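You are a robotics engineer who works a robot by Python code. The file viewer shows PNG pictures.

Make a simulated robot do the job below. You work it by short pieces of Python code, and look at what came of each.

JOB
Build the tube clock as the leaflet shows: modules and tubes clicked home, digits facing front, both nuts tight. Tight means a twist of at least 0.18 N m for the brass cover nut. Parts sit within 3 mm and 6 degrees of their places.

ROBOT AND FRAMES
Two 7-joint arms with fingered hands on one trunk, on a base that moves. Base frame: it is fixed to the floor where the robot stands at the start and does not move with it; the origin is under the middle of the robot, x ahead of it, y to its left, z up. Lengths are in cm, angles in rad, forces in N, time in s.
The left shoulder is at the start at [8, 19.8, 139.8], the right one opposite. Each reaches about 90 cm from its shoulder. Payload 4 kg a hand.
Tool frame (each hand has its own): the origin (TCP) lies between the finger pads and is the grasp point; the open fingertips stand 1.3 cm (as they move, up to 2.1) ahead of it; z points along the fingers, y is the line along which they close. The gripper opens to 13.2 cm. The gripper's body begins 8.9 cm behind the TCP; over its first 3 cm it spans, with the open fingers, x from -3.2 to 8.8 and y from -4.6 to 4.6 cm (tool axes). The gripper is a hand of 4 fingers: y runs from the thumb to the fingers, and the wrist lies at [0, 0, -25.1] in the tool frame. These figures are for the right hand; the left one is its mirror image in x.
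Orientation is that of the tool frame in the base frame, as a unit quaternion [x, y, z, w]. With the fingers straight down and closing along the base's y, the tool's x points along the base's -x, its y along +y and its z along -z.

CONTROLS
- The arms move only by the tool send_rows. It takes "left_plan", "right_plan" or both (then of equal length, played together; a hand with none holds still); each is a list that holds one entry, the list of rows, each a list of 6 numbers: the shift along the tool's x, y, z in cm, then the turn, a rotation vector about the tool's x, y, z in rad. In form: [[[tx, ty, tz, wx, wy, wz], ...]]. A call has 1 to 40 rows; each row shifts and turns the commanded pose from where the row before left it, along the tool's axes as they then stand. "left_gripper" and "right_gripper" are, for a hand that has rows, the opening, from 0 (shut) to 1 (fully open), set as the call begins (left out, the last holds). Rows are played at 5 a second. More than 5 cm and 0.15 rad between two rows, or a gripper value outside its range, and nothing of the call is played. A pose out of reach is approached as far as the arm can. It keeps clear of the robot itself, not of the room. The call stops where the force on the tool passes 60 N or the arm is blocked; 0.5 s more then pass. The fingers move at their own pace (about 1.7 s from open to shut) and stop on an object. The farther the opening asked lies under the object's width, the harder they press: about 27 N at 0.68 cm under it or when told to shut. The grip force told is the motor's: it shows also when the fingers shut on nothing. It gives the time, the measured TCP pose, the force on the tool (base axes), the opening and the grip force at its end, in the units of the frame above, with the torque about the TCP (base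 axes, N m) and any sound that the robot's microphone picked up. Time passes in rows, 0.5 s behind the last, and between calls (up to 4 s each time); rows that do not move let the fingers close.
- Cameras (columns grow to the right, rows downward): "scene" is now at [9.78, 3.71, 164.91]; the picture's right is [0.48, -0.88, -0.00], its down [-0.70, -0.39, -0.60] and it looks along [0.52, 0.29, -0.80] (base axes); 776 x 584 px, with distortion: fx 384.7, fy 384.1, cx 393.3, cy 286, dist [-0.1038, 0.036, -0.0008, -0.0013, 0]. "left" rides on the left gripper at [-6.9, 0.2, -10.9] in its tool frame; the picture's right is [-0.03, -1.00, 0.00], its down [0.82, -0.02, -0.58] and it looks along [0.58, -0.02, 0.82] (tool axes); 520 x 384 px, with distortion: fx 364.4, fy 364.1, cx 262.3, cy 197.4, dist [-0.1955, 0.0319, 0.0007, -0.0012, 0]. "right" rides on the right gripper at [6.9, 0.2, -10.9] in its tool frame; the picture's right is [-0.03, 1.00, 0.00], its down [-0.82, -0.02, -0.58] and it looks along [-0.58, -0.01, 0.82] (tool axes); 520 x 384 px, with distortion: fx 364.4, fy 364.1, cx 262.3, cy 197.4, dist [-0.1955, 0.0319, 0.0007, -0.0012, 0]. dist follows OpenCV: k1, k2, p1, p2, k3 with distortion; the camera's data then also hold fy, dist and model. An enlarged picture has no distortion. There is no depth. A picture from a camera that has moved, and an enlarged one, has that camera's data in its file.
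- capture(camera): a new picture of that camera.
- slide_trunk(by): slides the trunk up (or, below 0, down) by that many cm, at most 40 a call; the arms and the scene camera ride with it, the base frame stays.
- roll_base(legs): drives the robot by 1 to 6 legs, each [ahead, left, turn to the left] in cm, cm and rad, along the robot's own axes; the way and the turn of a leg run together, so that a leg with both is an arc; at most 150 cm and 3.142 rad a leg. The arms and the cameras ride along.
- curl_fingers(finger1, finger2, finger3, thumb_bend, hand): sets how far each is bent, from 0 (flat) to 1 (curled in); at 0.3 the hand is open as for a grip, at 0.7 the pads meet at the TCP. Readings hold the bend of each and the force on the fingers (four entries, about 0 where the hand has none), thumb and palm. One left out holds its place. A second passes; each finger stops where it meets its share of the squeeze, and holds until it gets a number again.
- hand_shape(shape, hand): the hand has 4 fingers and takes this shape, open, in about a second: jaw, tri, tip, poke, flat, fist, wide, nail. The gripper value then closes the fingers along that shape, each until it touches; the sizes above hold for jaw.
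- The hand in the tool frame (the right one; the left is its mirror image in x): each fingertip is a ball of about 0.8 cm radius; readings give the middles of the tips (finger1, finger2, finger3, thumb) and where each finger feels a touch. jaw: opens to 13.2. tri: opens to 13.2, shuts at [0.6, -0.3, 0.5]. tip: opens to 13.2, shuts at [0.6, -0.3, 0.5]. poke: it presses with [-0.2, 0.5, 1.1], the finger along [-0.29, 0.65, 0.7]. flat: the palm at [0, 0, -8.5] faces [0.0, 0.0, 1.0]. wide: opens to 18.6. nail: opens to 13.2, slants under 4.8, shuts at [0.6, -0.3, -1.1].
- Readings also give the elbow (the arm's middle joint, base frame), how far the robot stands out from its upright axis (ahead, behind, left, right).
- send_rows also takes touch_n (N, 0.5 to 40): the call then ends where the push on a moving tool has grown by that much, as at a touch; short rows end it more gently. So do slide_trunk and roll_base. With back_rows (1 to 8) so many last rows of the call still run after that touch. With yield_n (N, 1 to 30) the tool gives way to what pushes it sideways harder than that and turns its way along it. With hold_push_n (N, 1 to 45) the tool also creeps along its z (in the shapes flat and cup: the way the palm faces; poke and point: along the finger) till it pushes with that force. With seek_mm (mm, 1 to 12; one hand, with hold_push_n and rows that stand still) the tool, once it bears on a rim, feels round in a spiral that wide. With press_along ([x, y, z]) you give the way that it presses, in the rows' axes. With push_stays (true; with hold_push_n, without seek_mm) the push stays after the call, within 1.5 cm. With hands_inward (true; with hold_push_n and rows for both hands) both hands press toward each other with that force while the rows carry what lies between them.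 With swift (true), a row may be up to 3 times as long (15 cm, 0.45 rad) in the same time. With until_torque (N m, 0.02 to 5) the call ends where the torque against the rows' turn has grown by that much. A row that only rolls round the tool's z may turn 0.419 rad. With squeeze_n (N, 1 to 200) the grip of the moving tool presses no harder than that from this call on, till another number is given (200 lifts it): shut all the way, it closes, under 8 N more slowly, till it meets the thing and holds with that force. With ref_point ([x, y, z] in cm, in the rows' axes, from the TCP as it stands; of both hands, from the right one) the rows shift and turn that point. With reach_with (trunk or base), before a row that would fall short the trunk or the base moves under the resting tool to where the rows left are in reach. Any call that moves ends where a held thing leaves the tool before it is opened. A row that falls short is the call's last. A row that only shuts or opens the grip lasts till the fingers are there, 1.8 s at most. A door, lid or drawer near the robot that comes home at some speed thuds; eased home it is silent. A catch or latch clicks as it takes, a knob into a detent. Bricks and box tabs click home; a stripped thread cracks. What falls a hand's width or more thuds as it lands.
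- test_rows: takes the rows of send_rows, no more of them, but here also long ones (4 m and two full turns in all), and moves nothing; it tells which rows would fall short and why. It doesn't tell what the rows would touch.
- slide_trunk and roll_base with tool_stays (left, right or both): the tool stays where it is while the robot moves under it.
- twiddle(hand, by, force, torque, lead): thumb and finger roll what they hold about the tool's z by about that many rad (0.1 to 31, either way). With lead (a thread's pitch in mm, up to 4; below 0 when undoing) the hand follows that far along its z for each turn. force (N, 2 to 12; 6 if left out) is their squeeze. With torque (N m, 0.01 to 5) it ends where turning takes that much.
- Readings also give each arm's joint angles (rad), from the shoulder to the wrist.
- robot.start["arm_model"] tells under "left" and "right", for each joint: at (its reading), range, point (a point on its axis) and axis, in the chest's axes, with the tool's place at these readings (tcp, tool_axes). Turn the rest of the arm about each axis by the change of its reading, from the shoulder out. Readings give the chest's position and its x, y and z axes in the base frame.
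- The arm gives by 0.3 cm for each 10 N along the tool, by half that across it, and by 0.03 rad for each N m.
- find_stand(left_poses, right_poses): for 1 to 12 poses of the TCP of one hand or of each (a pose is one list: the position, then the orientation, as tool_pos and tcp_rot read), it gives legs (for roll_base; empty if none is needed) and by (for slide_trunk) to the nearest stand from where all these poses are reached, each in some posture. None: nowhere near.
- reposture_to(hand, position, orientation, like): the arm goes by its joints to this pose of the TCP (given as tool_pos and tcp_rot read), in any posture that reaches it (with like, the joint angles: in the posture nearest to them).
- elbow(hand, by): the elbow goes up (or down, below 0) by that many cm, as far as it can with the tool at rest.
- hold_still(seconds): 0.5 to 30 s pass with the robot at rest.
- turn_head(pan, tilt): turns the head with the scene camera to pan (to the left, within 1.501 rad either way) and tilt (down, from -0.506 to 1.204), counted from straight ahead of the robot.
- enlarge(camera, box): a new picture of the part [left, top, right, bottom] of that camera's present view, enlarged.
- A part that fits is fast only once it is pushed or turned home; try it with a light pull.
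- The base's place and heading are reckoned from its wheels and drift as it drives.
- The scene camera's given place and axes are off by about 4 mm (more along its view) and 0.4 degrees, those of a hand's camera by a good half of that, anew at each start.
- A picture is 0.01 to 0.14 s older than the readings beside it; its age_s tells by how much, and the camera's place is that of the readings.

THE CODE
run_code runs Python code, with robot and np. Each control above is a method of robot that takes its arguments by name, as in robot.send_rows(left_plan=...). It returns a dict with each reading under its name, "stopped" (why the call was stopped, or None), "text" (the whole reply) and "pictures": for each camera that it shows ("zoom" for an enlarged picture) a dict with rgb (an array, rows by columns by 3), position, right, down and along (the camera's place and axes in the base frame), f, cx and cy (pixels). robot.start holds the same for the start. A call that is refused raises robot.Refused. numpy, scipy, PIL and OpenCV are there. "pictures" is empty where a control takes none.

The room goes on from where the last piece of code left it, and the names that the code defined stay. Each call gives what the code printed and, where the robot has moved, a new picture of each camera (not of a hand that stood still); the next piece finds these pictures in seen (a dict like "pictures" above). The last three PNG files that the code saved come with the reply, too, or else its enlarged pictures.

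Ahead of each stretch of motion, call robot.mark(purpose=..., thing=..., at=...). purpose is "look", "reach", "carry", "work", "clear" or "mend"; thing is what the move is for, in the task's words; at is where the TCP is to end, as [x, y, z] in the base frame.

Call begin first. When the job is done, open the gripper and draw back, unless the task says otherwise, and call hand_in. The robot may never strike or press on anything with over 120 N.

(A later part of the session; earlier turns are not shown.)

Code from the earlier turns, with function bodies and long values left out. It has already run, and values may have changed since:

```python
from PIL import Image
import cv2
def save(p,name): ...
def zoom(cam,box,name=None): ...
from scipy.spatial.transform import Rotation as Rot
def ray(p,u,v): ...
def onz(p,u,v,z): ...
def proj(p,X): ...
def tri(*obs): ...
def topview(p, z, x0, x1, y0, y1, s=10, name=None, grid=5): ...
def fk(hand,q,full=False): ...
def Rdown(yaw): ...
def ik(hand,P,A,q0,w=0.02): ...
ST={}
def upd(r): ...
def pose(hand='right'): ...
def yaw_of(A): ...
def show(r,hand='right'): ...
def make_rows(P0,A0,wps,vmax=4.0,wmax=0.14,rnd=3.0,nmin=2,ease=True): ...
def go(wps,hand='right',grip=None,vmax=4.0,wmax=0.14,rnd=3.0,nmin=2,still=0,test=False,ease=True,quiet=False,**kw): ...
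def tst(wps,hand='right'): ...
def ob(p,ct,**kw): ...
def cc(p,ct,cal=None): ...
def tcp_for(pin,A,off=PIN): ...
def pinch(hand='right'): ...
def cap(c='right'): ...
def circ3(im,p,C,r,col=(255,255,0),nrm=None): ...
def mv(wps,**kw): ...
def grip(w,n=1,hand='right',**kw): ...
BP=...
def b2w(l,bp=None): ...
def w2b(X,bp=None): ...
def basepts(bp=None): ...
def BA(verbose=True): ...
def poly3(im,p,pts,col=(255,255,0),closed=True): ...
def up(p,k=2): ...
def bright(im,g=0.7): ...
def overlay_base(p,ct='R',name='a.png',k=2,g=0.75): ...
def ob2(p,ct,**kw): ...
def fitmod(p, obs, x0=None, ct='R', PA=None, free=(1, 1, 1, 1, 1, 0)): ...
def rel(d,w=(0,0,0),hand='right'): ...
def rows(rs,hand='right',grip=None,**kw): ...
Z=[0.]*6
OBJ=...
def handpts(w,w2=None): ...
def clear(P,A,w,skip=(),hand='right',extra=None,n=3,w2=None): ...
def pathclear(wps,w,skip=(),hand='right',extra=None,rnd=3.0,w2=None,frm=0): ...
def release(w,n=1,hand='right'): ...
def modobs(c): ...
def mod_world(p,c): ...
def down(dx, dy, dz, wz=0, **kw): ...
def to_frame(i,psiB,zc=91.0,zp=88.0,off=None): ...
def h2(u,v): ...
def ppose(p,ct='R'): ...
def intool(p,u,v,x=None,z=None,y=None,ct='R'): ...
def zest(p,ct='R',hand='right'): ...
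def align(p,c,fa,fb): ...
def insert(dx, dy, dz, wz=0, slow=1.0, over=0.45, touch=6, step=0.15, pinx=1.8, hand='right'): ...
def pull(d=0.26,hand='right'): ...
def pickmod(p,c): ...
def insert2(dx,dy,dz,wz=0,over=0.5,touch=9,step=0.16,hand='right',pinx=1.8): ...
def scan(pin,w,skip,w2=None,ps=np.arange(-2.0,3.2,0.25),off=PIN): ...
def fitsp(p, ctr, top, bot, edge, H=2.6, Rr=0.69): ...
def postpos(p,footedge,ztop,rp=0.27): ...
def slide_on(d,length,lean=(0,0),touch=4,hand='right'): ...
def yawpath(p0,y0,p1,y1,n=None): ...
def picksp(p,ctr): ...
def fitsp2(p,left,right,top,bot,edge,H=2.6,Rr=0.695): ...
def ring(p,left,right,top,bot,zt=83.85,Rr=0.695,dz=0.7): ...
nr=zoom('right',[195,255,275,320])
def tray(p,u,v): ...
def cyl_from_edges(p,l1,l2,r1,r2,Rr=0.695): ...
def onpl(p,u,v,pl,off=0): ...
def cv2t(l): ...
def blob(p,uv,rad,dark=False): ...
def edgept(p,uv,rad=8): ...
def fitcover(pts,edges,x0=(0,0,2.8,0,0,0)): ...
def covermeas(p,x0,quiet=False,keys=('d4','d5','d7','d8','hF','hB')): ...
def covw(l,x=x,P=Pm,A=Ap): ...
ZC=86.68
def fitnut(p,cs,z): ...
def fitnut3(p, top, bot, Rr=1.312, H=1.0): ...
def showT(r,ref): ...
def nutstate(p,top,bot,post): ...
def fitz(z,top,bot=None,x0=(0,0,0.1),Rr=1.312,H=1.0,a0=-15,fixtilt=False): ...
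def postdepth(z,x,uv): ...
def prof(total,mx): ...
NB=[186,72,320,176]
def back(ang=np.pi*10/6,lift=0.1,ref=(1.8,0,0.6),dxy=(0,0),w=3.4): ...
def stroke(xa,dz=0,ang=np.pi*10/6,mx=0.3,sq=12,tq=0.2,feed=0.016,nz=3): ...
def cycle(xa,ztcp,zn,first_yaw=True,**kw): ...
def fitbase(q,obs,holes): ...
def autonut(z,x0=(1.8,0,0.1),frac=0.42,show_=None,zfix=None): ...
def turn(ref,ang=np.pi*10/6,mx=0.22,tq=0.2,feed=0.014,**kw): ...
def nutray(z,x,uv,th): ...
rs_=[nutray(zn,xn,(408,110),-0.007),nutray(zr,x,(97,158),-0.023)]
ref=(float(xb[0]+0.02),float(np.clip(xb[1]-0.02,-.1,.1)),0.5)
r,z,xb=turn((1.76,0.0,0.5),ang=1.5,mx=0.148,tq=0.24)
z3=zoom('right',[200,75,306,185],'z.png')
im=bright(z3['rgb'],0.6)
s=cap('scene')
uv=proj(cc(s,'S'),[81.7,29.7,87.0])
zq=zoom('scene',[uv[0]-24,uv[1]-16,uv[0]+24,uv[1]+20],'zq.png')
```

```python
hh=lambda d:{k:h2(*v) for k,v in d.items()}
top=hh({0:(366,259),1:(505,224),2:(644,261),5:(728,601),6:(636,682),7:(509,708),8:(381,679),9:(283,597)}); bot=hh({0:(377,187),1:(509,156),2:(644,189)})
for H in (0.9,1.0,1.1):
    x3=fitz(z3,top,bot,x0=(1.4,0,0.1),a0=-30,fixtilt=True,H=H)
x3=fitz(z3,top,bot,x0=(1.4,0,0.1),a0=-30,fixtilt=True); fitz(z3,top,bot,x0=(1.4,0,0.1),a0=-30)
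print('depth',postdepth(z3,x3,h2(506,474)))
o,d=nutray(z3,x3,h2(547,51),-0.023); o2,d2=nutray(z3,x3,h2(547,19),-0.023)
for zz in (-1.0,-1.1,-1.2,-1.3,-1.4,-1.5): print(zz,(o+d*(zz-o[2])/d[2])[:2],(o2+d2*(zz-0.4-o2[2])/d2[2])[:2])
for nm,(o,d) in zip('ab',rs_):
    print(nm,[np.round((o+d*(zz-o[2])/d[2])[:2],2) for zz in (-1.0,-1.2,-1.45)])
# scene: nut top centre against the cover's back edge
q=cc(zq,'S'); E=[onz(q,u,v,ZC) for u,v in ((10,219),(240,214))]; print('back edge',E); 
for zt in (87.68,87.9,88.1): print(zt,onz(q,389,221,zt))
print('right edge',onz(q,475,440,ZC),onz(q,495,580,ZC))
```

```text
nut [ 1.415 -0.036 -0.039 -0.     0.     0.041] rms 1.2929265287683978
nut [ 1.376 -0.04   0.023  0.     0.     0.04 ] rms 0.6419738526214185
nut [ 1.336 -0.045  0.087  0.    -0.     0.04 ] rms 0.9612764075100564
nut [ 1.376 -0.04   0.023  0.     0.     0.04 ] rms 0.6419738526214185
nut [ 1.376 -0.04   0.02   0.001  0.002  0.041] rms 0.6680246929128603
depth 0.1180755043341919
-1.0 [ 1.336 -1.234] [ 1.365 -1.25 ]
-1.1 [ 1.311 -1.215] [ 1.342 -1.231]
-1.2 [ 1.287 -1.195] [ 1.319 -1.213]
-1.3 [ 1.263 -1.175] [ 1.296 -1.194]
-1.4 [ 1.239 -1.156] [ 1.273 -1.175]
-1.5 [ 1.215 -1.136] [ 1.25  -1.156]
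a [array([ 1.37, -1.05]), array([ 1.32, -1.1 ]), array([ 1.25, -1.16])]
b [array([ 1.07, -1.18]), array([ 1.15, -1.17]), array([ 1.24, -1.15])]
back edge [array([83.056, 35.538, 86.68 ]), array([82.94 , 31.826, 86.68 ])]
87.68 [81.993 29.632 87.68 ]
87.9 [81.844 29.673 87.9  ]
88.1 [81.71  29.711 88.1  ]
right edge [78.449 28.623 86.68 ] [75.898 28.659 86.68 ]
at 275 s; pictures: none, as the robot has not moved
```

```python
pics={k:v['rgb'].shape for k,v in globals().items() if isinstance(v,dict) and 'rgb' in v}
print(pics)
s=cap('scene'); save(s,'s.png')
uv=proj(cc(s,'S'),[62.97,65.85,81.7]); zl=zoom('scene',[uv[0]-16,uv[1]-12,uv[0]+16,uv[1]+12],'zl.png')
z=zoom('scene',[480,135,580,255],'z.png')
```

```text
{'z': (385, 520, 3), 'za': (584, 776, 3), 'zb': (584, 776, 3), 'zc': (584, 776, 3), 'S0': (584, 776, 3), 'R0': (384, 520, 3), 'L0': (384, 520, 3), 'zr': (385, 520, 3), 'zq': (584, 776, 3), 'z1': (584, 776, 3), 'z2': (385, 520, 3), 'z3': (385, 520, 3), 'zw': (584, 776, 3), 'y1': (584, 776, 3), 'y2': (385, 520, 3), 'y3': (385, 520, 3), 'q': (584, 776, 3), 's': (584, 776, 3), 'S1': (584, 776, 3), 'R1': (384, 520, 3), 'L1': (384, 520, 3), 's1a': (584, 776, 3), 's1b': (584, 776, 3), 'r1a': (385, 520, 3), 'r1b': (385, 520, 3), 'r1c': (385, 520, 3), 'r1d': (385, 520, 3), 'l1a': (385, 520, 3), 's1c': (584, 776, 3), 's1d': (584, 776, 3), 's2a': (584, 776, 3), 'r2a': (385, 520, 3), 's2b': (584, 776, 3), 's2c': (584, 776, 3), 's2d': (584, 776, 3), 'r2b': (385, 520, 3), 'p': (384, 520, 3), 'pa': (385, 520, 3), 'pb': (385, 520, 3), 'pc': (385, 520, 3), 'pd': (385, 520, 3), 'pe': (385, 520, 3), 'pf': (385, 520, 3), 'pg': (385, 520, 3), 'ph': (385, 520, 3), 'c1b': (584, 776, 3), 'c1a': (584, 776, 3), 'c2b': (584, 776, 3), 'c1d': (584, 776, 3), 'c1c': (584, 776, 3), 'sa': (584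, 776, 3), 'g1': (385, 520, 3), 'g2': (385, 520, 3), 'g3': (385, 520, 3), 'pi_': (385, 520, 3), 'g4': (385, 520, 3), 'g5': (385, 520, 3), 'g6': (385, 520, 3), 't1': (385, 520, 3), 'sb': (584, 776, 3), 'zp': (584, 776, 3), 'lb': (385, 520, 3), 't5': (385, 520, 3), 'nr': (385, 520, 3), 'th_': (385, 520, 3), 'pz': (385, 520, 3), 'sz': (584, 776, 3), 'ca': (584, 776, 3), 'cb': (584, 776, 3), 'cr': (385, 520, 3), 'a_': (584, 776, 3), 'b_': (584, 776, 3), 'c_': (385, 520, 3), 'ref_a': (584, 776, 3), 'ref_b': (584, 776, 3), 'sc': (584, 776, 3), 'ha': (385, 520, 3), 'hb': (385, 520, 3), 'nb': (385, 520, 3), 't3': (385, 520, 3), 'zs': (584, 776, 3), 'pq': (385, 520, 3), 'zn': (385, 520, 3)}
at 275 s; pictures: s.png, zl.png, z.png
```

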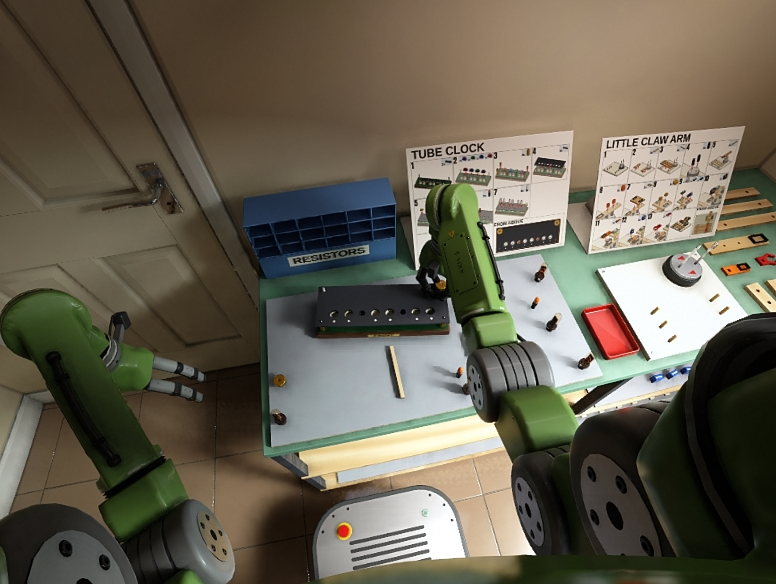

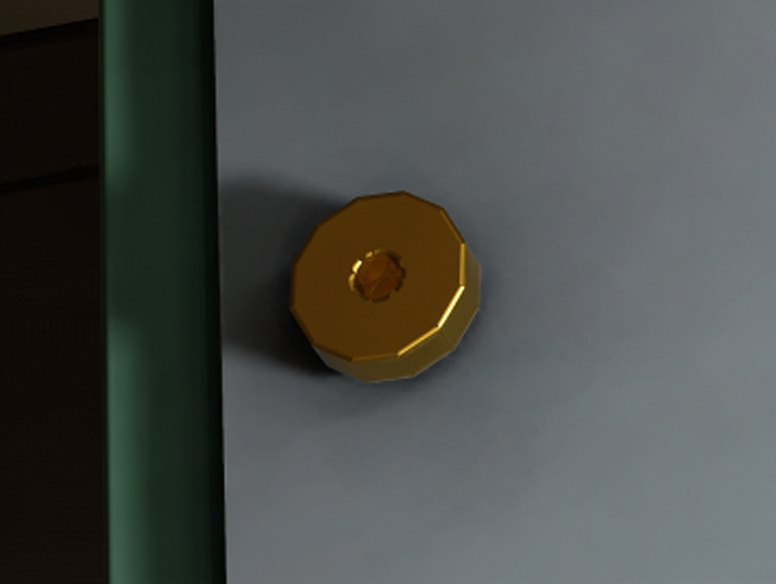

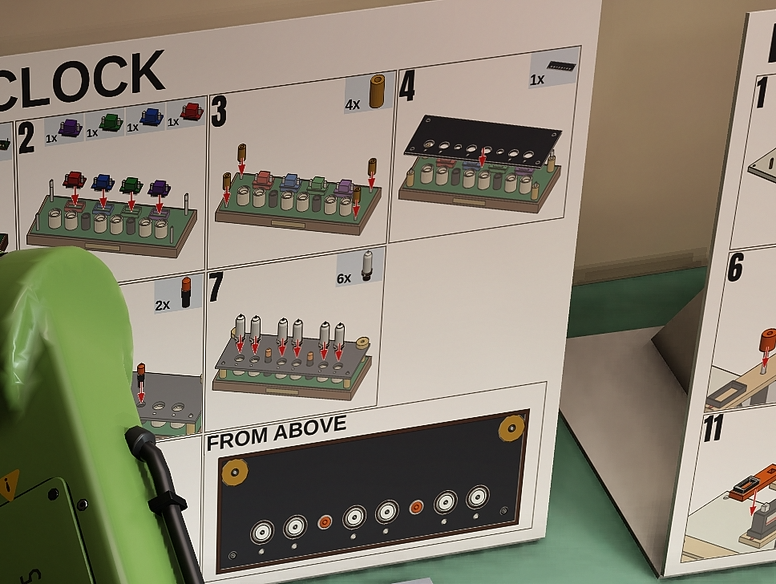

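```python
names=['pq','ha','hb','nb','nr','th_','pz','cr','lb','c_','y2','y3']
ims=[cv2.putText(np.ascontiguousarray(bright(globals()[n]['rgb'][:384],0.75)),n,(5,25),0,0.9,(255,0,0),2) for n in names]
sheet=np.vstack([np.hstack(ims[i*3:i*3+3]) for i in range(4)]); Image.fromarray(sheet).save('a.png')
z=zoom('scene',[497,192,533,219],'z.png')
z=zoom('scene',[408,180,448,232],'z2.png')
```

```text
at 275 s; pictures: a.png, z.png, z2.png
```

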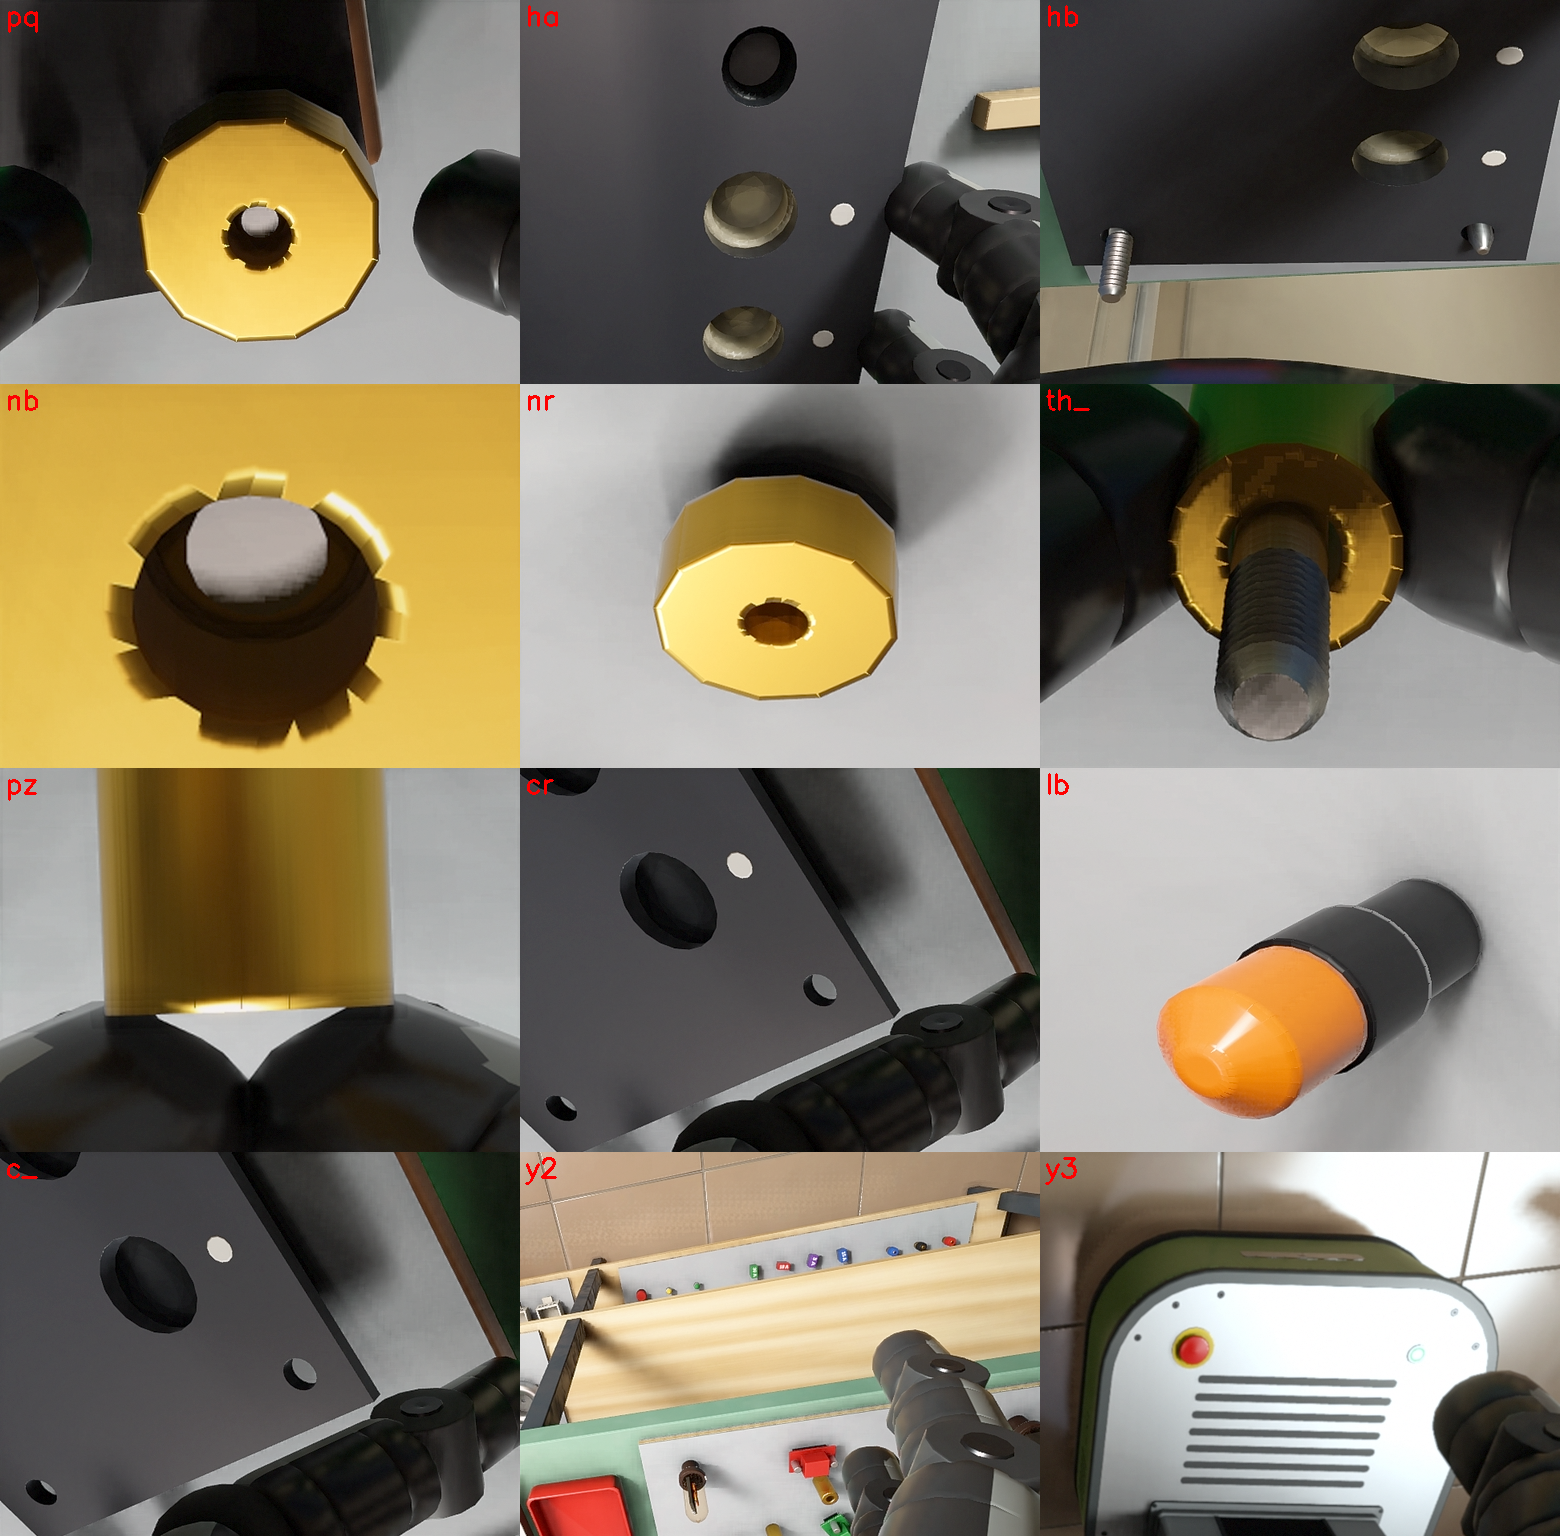

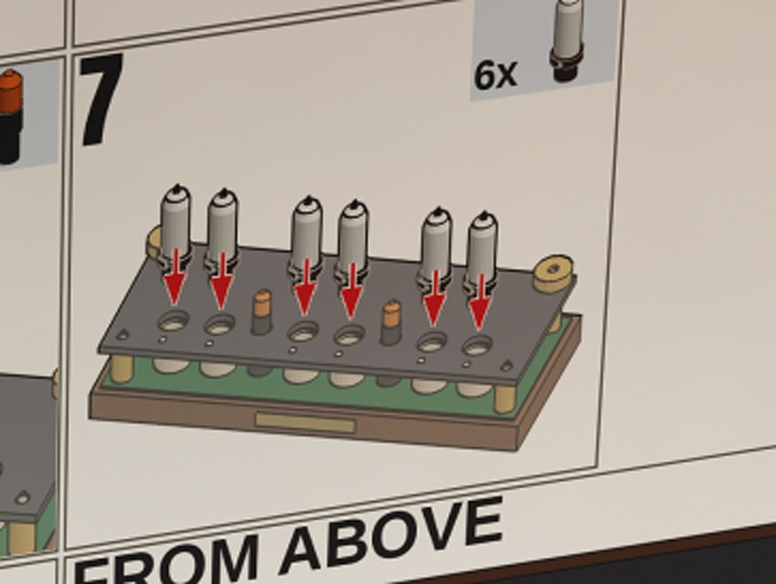

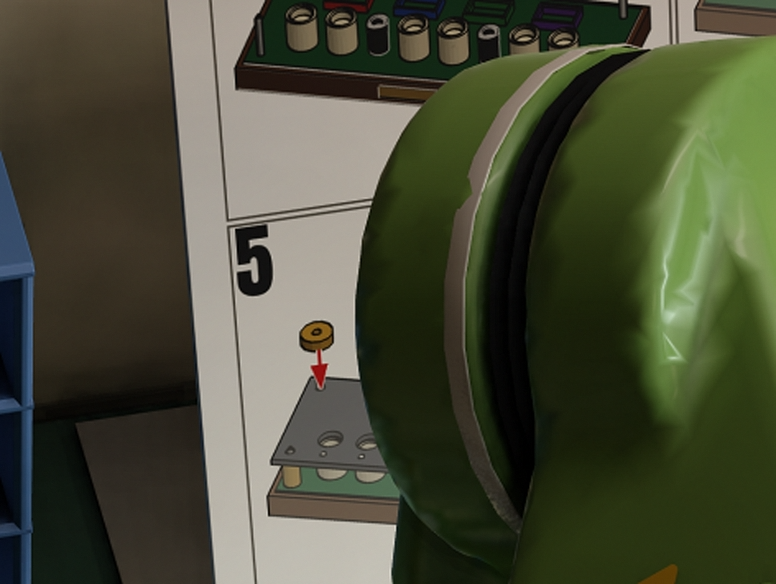

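```python
Image.fromarray(bright(nr['rgb'],0.7)).resize((1040,770),Image.BICUBIC).save('a.png'); print(ppose(nr))
Image.fromarray(bright(zl['rgb'],0.5)).save('b.png')
```

```text
(array([84.51 , 27.449, 85.883]), array([[-0.148,  0.989,  0.002],
       [ 0.989,  0.148,  0.001],
       [ 0.001,  0.002, -1.   ]]))
at 275 s; pictures: a.png, b.png
```

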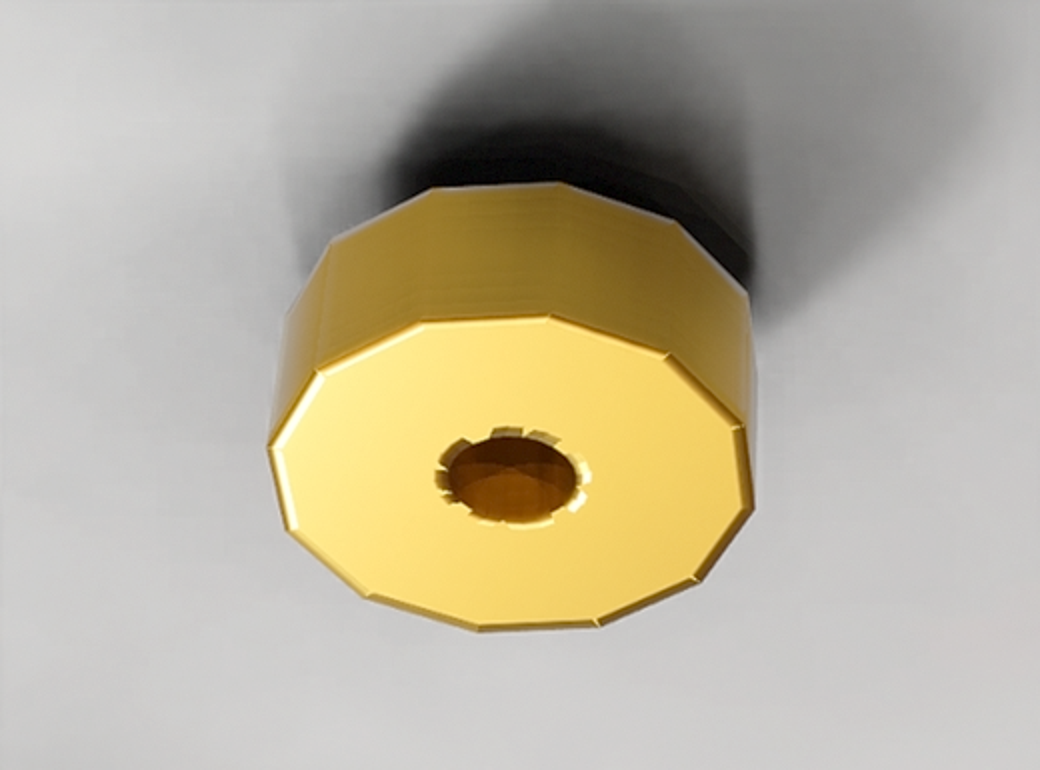

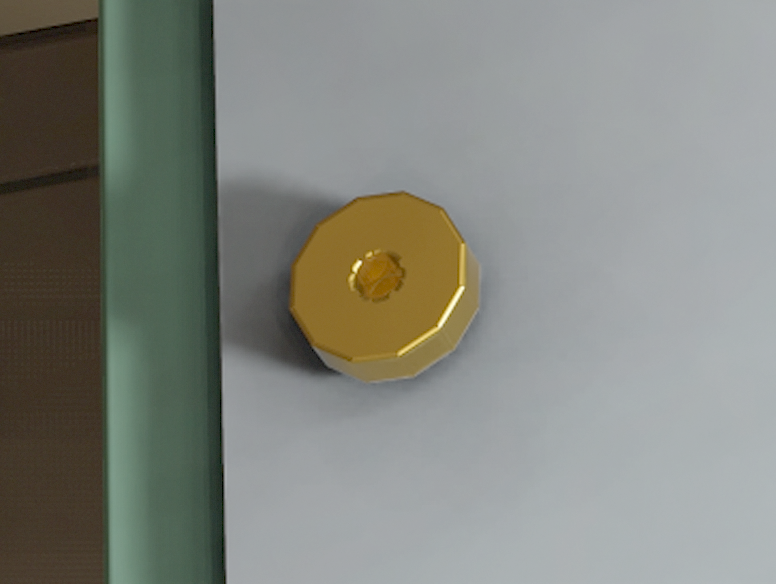

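```python
top=hh(dict(enumerate([(420,319),(550,314),(669,351),(743,426),(754,511),(700,583),(600,627),(477,631),(364,598),(285,531),(266,446),(315,368)])))
bot=hh({0:(431,188),1:(559,182),2:(676,221),11:(329,241)})
x=fitz(nr,top,bot,x0=(1.8,0,3),fixtilt=True); P,A=ppose(nr); print(P+A@x[:3])
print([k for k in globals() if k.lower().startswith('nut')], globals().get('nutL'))
```

```text
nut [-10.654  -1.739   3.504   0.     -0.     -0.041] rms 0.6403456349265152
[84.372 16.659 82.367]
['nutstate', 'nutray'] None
at 275 s; pictures: none, as the robot has not moved
```

```python
robot.mark(purpose='work',thing='right brass nut',at=[80.1,30.1,87.85])
r=rows([Z,Z,[-0.12,-0.02,0.02,0,0,-0.1],[-0.14,-0.02,0.02,0,0,-0.13],[-0.12,0,0.0,0,0,-0.12]],grip=3.3,ref_point=[1.6,0,0.5])
zn=zoom('right',NB,'z.png'); xa=autonut(zn,show_='z0.png'); print(zest(zn),zest(zn)-xa[2])
s=cap('scene'); zs=zoom('scene',[300,265,465,360],'zs.png')
```

```text
t 278.0 stop: None | P [79.9  30.46 87.99] yaw 2.863 z [-0.002  0.    -1.   ] | F [0.9, -0.2, 1.6] T [0.06, 0.01, -0.01] w 3.27 g 0.1 ff [0.1, 0.1, 2.3, 0.0, 0.0, 0.0]
   tips [[1.77, 2.46, 0.59], [-1.82, 2.52, 0.48], [-1.77, -2.52, 0.62], [1.74, -2.4, 0.44]] q [0.033, 0.028, 0.881, 0.845, 2.374, 2.187, -1.948] chest [22.93, 43.49, 135.39]
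   >> ['right_touch: [-, -, [-1.75, -2.4, 1.53], -]', "right joints allow a turn about the tool's z of: [5.061, -1.047]"]
auto nut xyz,yaw [  8.095   0.721 -10.957   0.035] med res 0.000
87.99942053553919 98.95603189806951
at 278 s; pictures: scene, right, z.png, z0.png, zs.png
```

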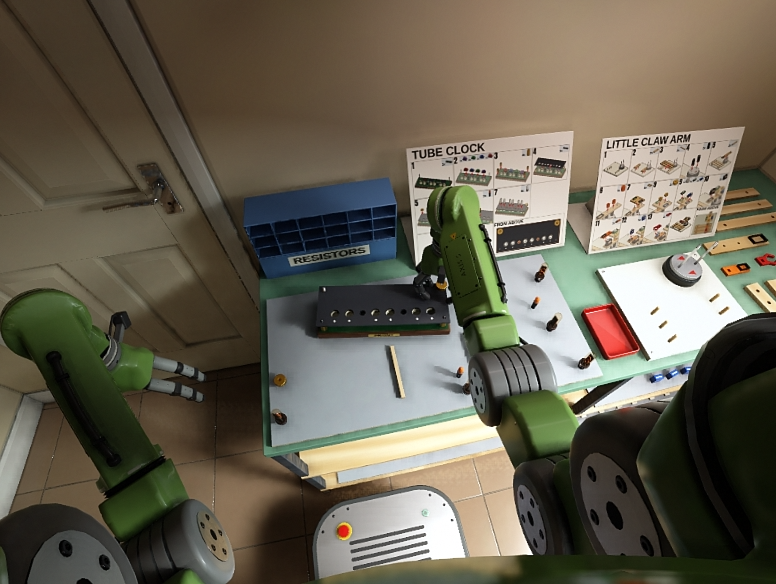

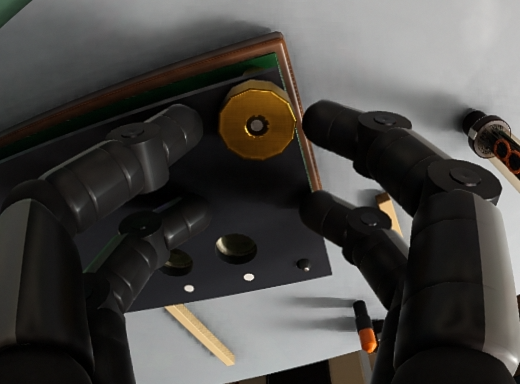

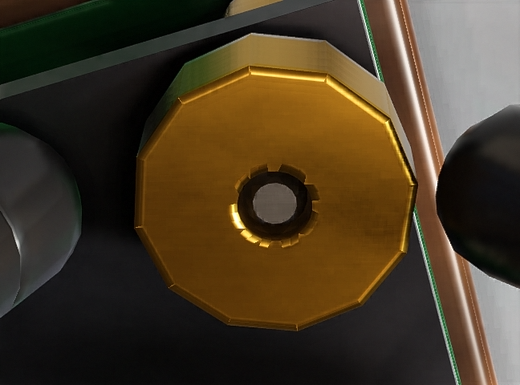

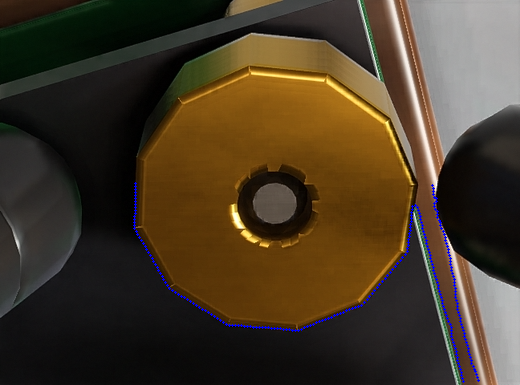

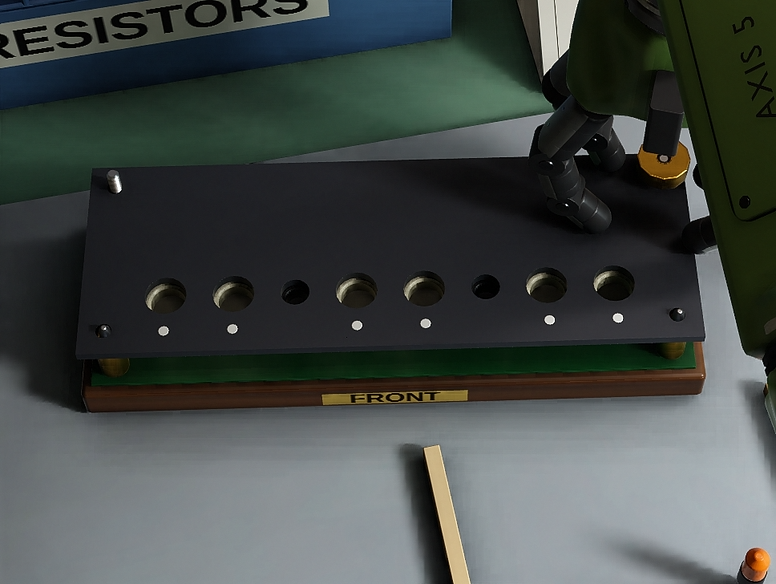

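```python
top=dict(enumerate([(250,66),(329,73),(391,116),(416,183),(406,252),(364,305),(298,330),(226,324),(167,286),(135,227),(138,157),(179,97)]))
x=fitz(zn,top,{0:(253,34),1:(326,40),11:(186,63)},x0=(1.8,0,0.0),fixtilt=True); P,A=ppose(zn)
print('phi',(x[5]-yaw_of(A)-0.023)%(np.pi/6))
dx=float(x[0]+0.05-1.80); dy=float(x[1]-0.02); print(dx,dy)
if abs(dx)<0.25 and abs(dy)<0.3:
    r=rows([[dx,dy,-0.08,0,0,0]]+[Z]*9,grip=0,squeeze_n=200); showT(r,[1.8,0,.5])
    z=zoom('right',NB,'z.png')
```

```text
nut [ 1.934  0.186  0.097  0.    -0.     0.131] rms 0.9310259929982108
phi 0.3853046070805559
0.18419602040137417 0.16630516384436358
t 280.4 stop: None | P [80.01 30.22 87.81] yaw 2.861 z [-0.004 -0.001 -1.   ] | F [-0.1, 0.8, 0.5] T [-0.02, 0.01, 0.02] w 1.48 g 26.9 ff [24.3, 0.0, 0.1, 0.0, 25.0, 0.0]
   tips [[1.74, 1.61, 0.54], [-1.82, 0.43, 0.32], [-1.74, -0.38, 0.28], [1.77, -1.76, 0.45]] q [0.037, 0.03, 0.878, 0.843, 2.372, 2.185, -1.948] chest [22.97, 43.49, 135.38]
   >> ['right_touch: [[1.81, 1.17, 0.33], -, -, [1.8, -1.28, 0.43]]', "right joints allow a turn about the tool's z of: [5.061, -1.047]"]
   F tool [-0.143 -0.477 -1.161] torque about nut (z up) 0.011 nut axis [81.737 29.72 ]
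at 280 s; pictures: scene, right, z.png
```

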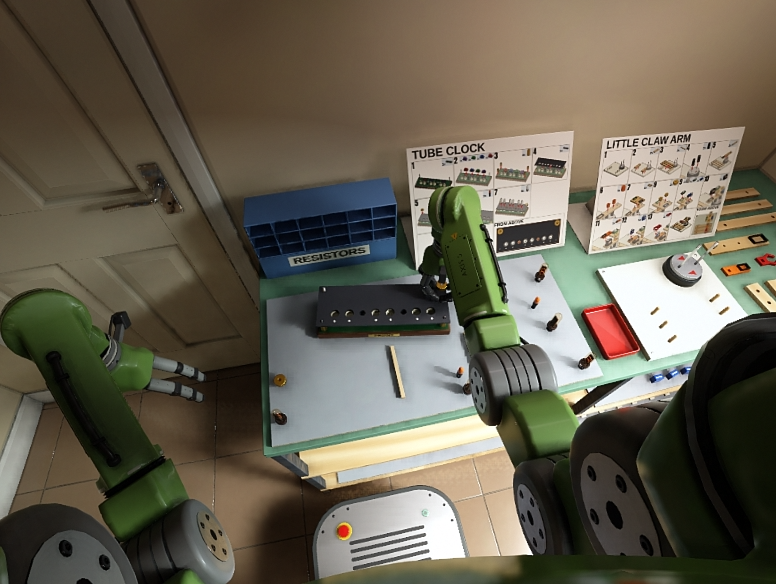

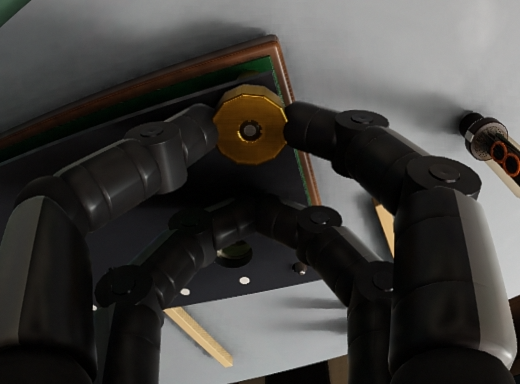

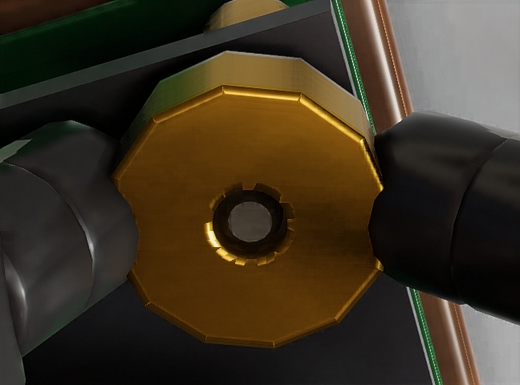

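```python
r=rows([[0,0,0,0,0,0.08]]*5,ref_point=[1.78,-0.05,0.5],until_torque=0.30); showT(r,[1.78,-.05,.5])
zn=zoom('right',NB,'z.png')
```

```text
t 281.7 stop: stopped in row 4 (right hand): the torque grew by the amount asked; the commanded pose is now the measured one | P [80.15 30.49 87.83] yaw 2.630 z [-0.003 -0.005 -1.   ] | F [0.7, -0.8, 0.6] T [0.02, 0.01, 0.27] w 1.44 g 27.1 ff [27.7, 0.1, 0.0, 0.0, 26.9, 0.0]
   tips [[1.74, 1.61, 0.54], [-1.76, 0.44, 0.25], [-1.74, -0.34, 0.28], [1.65, -1.66, 0.31]] q [0.028, 0.051, 0.841, 0.866, 2.363, 2.197, -1.717] chest [22.97, 43.44, 135.38]
   >> ['right_touch: [[1.81, 1.25, 0.5], -, -, [1.85, -1.31, 0.56]]', "right joints allow a turn about the tool's z of: [4.887, -1.396]", 'stopped in row 4 (right hand): the torque grew by the amount asked; the commanded pose is now the measured one']
   F tool [ 1.002  0.359 -0.598] torque about nut (z up) 0.277 nut axis [81.725 29.66 ]
at 282 s; pictures: scene, right, z.png
```

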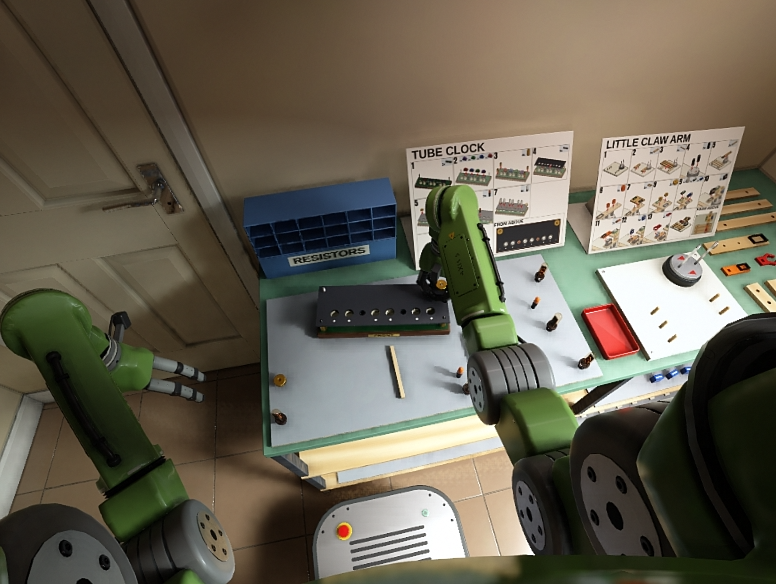

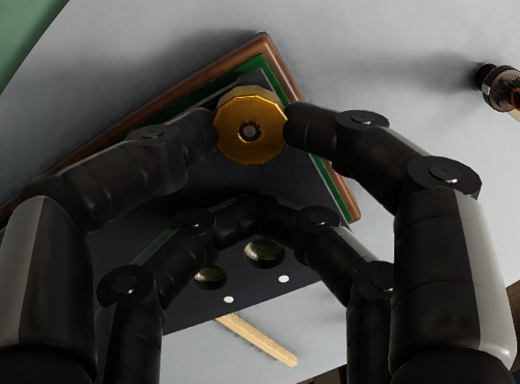

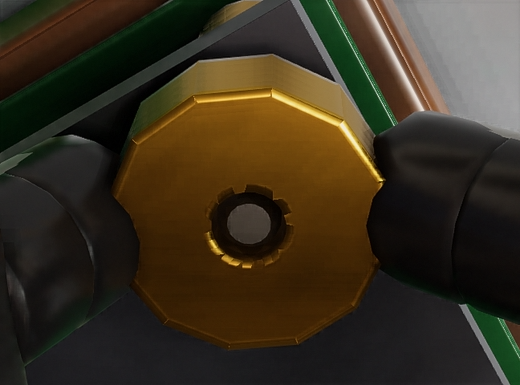

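```python
s=cap('scene'); q=cc(s,'S')
zs=zoom('scene',[300,265,465,360],'zs.png')
zb=zoom('scene',[235,165,410,290],'zb.png')
print('nutL',onz(cc(zl,'S'),378,275,82.6))
ql=cc(zl,'S'); cs=[(403,192),(444,207),(466,243),(465,286),(440,329),(397,356),(354,360),(313,346),(291,309),(293,265),(318,223),(360,197)]
C=np.array([onz(ql,*c,82.6) for c in cs]); c0=C.mean(0); ang=np.arctan2(*(C-c0)[:,1::-1].T); print(c0,np.linalg.norm(C-c0,axis=1).mean(),np.angle(np.exp(12j*ang).mean())/12)
```

```text
nutL [62.964 65.765 82.6  ]
[62.953 65.753 82.6  ] 1.2866040952284263 -0.18498698849476602
at 282 s; pictures: zs.png, zb.png
```

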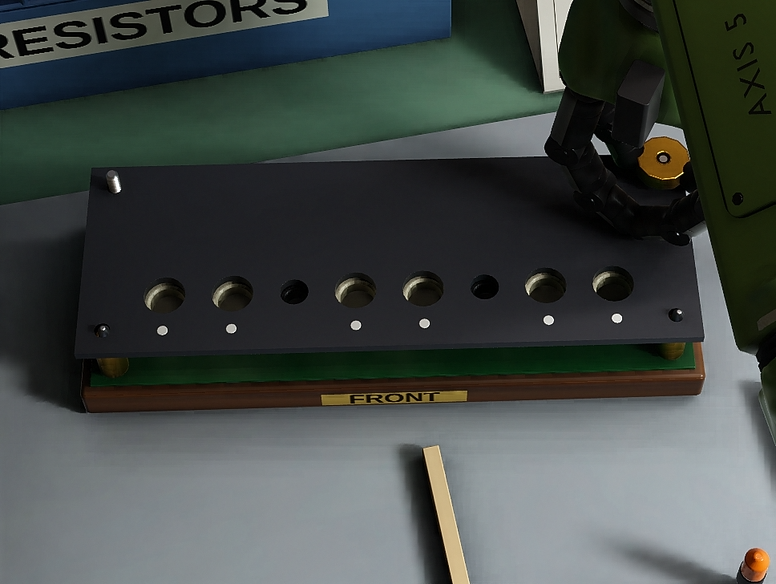

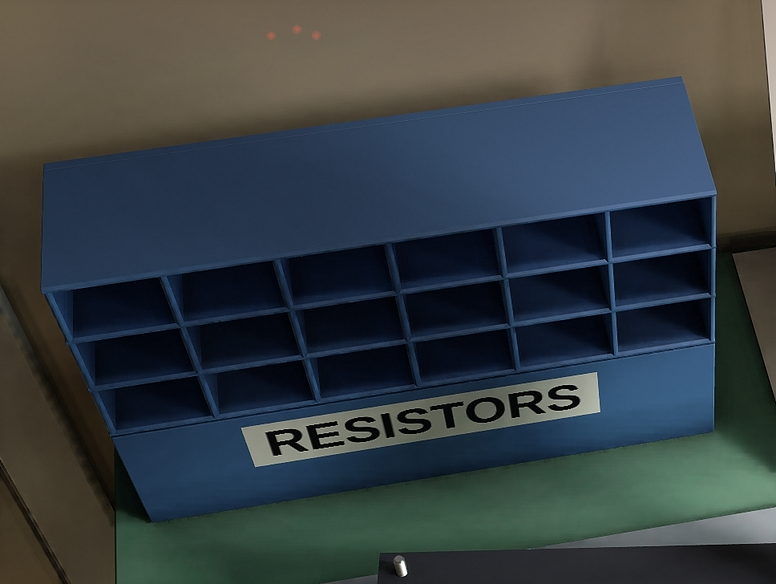

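```python
q=cc(zs,'S')
xb_=fitbase(q,{'BLt':(112,174),'FLt':(101,326),'FRt':(677,311)},{1:(164.5,294.5),2:(232.5,293.5),3:(294,292),4:(355.5,290.5),5:(423,289),6:(484.5,287),7:(545.5,285.5),8:(612.5,284)})
BP.update(x0=float(xb_[0]),y0=float(xb_[1]),th=float(xb_[2])); B=basepts(); print({k:B[k] for k in ('BLt','BRt','s1','s8')})
q=cc(zb,'S'); a=onz(q,152,522,81.0); b=onz(q,713,432,81.0); print(a,b)
for X,uv in ((a,(41,287)),(b,(716,194))):
    o,d=ray(q,*uv); print(np.linalg.lstsq(np.c_[[0,0,1.],-d],o-X,rcond=None)[0][0]+81)
BL=B['BLt']
P,A=pose()
for ps in (4.1,3.14,2.0,0.57,-0.5,-1.2):
    t=robot.find_stand(right_poses=[[float(v) for v in np.r_[tcp_for([BL[0],BL[1],88.3],ps),Rot.from_matrix(Rdown(ps)).as_quat()]]]); print(ps,t['text'][:150])
```

```text
[75.92  43.295 -0.028] [-1.1 -0.4  0.1  1.6 -0.2  2.1 -0.   0.1  0.2 -0.6  0.2 -0.6 -0.  -0.6  0.1 -0.8 -0.2 -0.3  0.  -0.3  0.8 -0.5]
{'BLt': array([82.434, 56.494, 87.892]), 'BRt': array([81.673, 29.748, 87.892]), 's1': array([76.221, 53.884, 85.944]), 's8': array([75.619, 32.706, 85.944])}
[90.494 72.098 81.   ] [95.241 39.237 81.   ]
100.66403225541025
100.40382004044815
4.1 legs: [[-7.5, 7.5, 0.0], [0.0, 0.0, 0.524]]
by: -20.0
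3.14 legs: [[-7.5, 7.5, 0.0], [0.0, 0.0, 0.524]]
by: -10.0
2.0 legs: [[0.0, 30.0, 0.0], [0.0, 0.0, 0.262]]
by: -10.0
0.57 legs: [[0.0, 30.0, 0.0], [0.0, 0.0, 0.262]]
by: -10.0
-0.5 legs: [[0.0, 30.0, 0.0], [0.0, 0.0, 0.262]]
by: -10.0
-1.2 legs: [[0.0, 30.0, 0.0], [0.0, 0.0, 0.262]]
by: -10.0
at 282 s; pictures: scene
```

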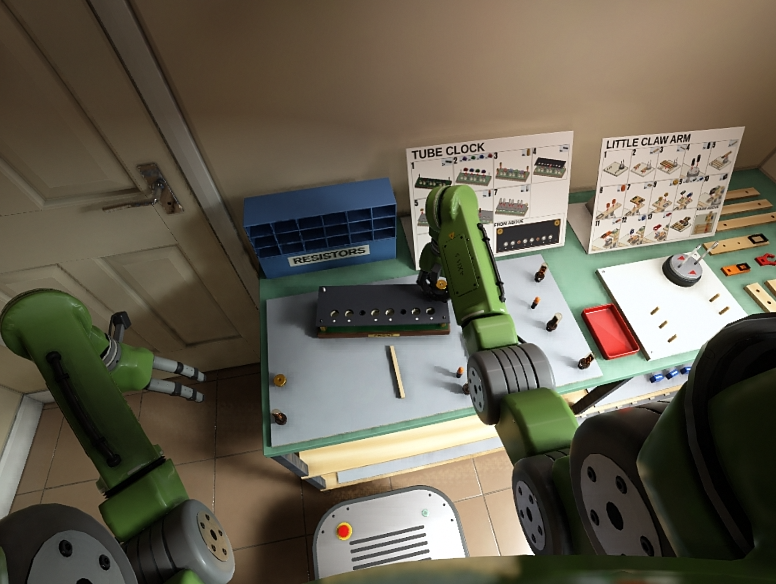

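```python
def longrows(P,A,poses):
    rs=[]
    for p,a in poses:
        a=Rdown(a) if np.isscalar(a) else a
        rs.append([float(v) for v in np.r_[A.T@(p-P),Rot.from_matrix(A.T@a).as_rotvec()]]); P,A=np.array(p,float),a
    return rs
NL=np.array([62.96,65.76,82.6])
P,A=pose()
poses=[(P+[0,0,3],2.63),(tcp_for([72,50,92],3.4),3.4),(tcp_for([*NL[:2],88],4.1),4.1),(tcp_for([*NL[:2],82.1],4.1),4.1),(tcp_for([*NL[:2],90],4.1),4.1),(tcp_for([*BL[:2],89.6],4.1),4.1),(tcp_for([*BL[:2],88],4.1),4.1)]
poses+=[(tcp_for([*BL[:2],87.8],ps),ps) for ps in np.linspace(4.1,-1.2,11)[1:]]
t=robot.test_rows(right_plan=[longrows(P,A,poses)]); print(t['text'])
print(ST['chest position'],ST['left_tool_pos'],ST['stands out'])
print(scan(np.r_[NL[:2],82.1],3.6,skip=('nutL',),ps=np.arange(2.5,5.0,0.25)))
```

```text
every row is in reach
right fingertips at the last pose, as now bent (base frame): [[84.0, 57.1, 87.9], [84.1, 53.3, 88.1], [83.5, 53.1, 88.1], [80.9, 55.8, 88.0]]
[22.97, 43.44, 135.38] [55.33, 82.7, 97.22] [63.0, 27.5, 42.5, 27.9]
2.50:0.1 2.75:1.2 3.00:2.4 3.25:3.3 3.50:2.6 3.75:1.4 4.00:0.2 4.25:-0.2 4.50:0.5 4.75:0.9
at 282 s; pictures: scene
```

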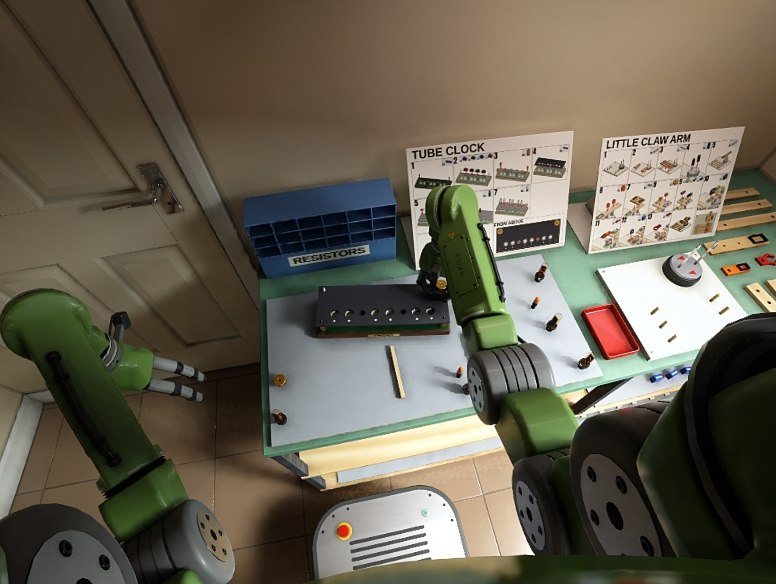

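```python
def setcover():
    for k in [k for k in OBJ if k.startswith('cov')]: del OBJ[k]
    for lx in (-1,2,5.2):
        for ly in np.arange(-12.5,12.6,2.5):
            w=b2w([lx,ly,0]); OBJ['cov%d_%d'%(lx,ly)]=(w[0],w[1],2.1,ZC)
    B=basepts()
    for k in ('BL','BR','FL','FR'): OBJ[k]=(B[k+'t'][0],B[k+'t'][1],0.3,B[k+'t'][2])
setcover(); B=basepts(); OBJ['BR']=(B['BRt'][0],B['BRt'][1],1.35,88.1); OBJ['nutL']=(NL[0],NL[1],1.35,82.6)
P,A=pose()
robot.mark(purpose='clear',thing='right brass nut',at=[float(P[0]),float(P[1]),90.5])
r=rows([Z,Z,[0,0,-0.5,0,0,0],[0,0,-1.2,0,0,0]],grip=3.7)
P,A=pose(); psiN=3.219
wps=[(P+[-1,2,1.8],2.66),(tcp_for([66,60,91],psiN),psiN),(tcp_for([*NL[:2],89.6],psiN),psiN)]
print(pathclear(wps,3.7))
robot.mark(purpose='reach',thing='left brass nut',at=[float(v) for v in tcp_for([*NL[:2],82.15],psiN)])
r=mv(wps,vmax=4.2)
r=upd(robot.slide_trunk(by=-4.5)); show(r)
p=cap('right'); save(up(p),'a.png')
```

```text
t 283.7 stop: None | P [80.   30.45 89.52] yaw 2.624 z [-0.003 -0.003 -1.   ] | F [0.2, 0.3, -0.1] T [-0.01, -0.02, 0.02] w 3.55 g 0.0 ff [0.1, 0.0, 0.0, 0.0, 0.1, 0.1]
   tips [[1.81, 2.6, 0.6], [-1.78, 2.57, 0.52], [-1.78, -2.74, 0.54], [1.8, -2.58, 0.63]] q [0.028, 0.037, 0.892, 0.867, 2.325, 2.258, -1.747] chest [22.93, 43.48, 135.38]
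   >> ["right joints allow a turn about the tool's z of: [4.887, -1.396]"]
[(0.99, 'BR'), (1.92, 'cov2_-10'), (1.92, 'cov5_-10'), (2.36, 'cov2_-7')]
t 286.6 stop: None | P [61.04 65.77 90.03] yaw -3.062 z [ 0.002 -0.004 -1.   ] | F [0.2, -1.7, 0.0] T [0.02, -0.03, -0.01] w 3.54 g 0.1 ff [0.0, 0.0, 0.1, 0.1, 0.1, 0.0]
   tips [[1.81, 2.6, 0.6], [-1.78, 2.57, 0.52], [-1.79, -2.64, 0.57], [1.8, -2.58, 0.63]] q [-0.831, 0.169, 0.766, 0.874, 2.311, 2.281, -1.503] chest [22.81, 43.68, 134.96]
   >> ["right joints allow a turn about the tool's z of: [4.712, -1.571]"]
t 287.8 stop: None | P [61.04 65.77 85.44] yaw -3.062 z [ 0.002  0.    -1.   ] | F [0.4, 0.1, -0.9] T [0.0, 0.0, -0.01] w 3.54 g 0.0 ff [0.0, 0.1, 0.0, 0.0, 0.0, 0.0]
   tips [[1.81, 2.6, 0.6], [-1.78, 2.57, 0.52], [-1.79, -2.64, 0.57], [1.8, -2.58, 0.63]] q [-0.831, 0.162, 0.78, 0.869, 2.316, 2.276, -1.499] chest [22.88, 43.63, 130.49]
at 288 s; pictures: scene, right, left, a.png
```

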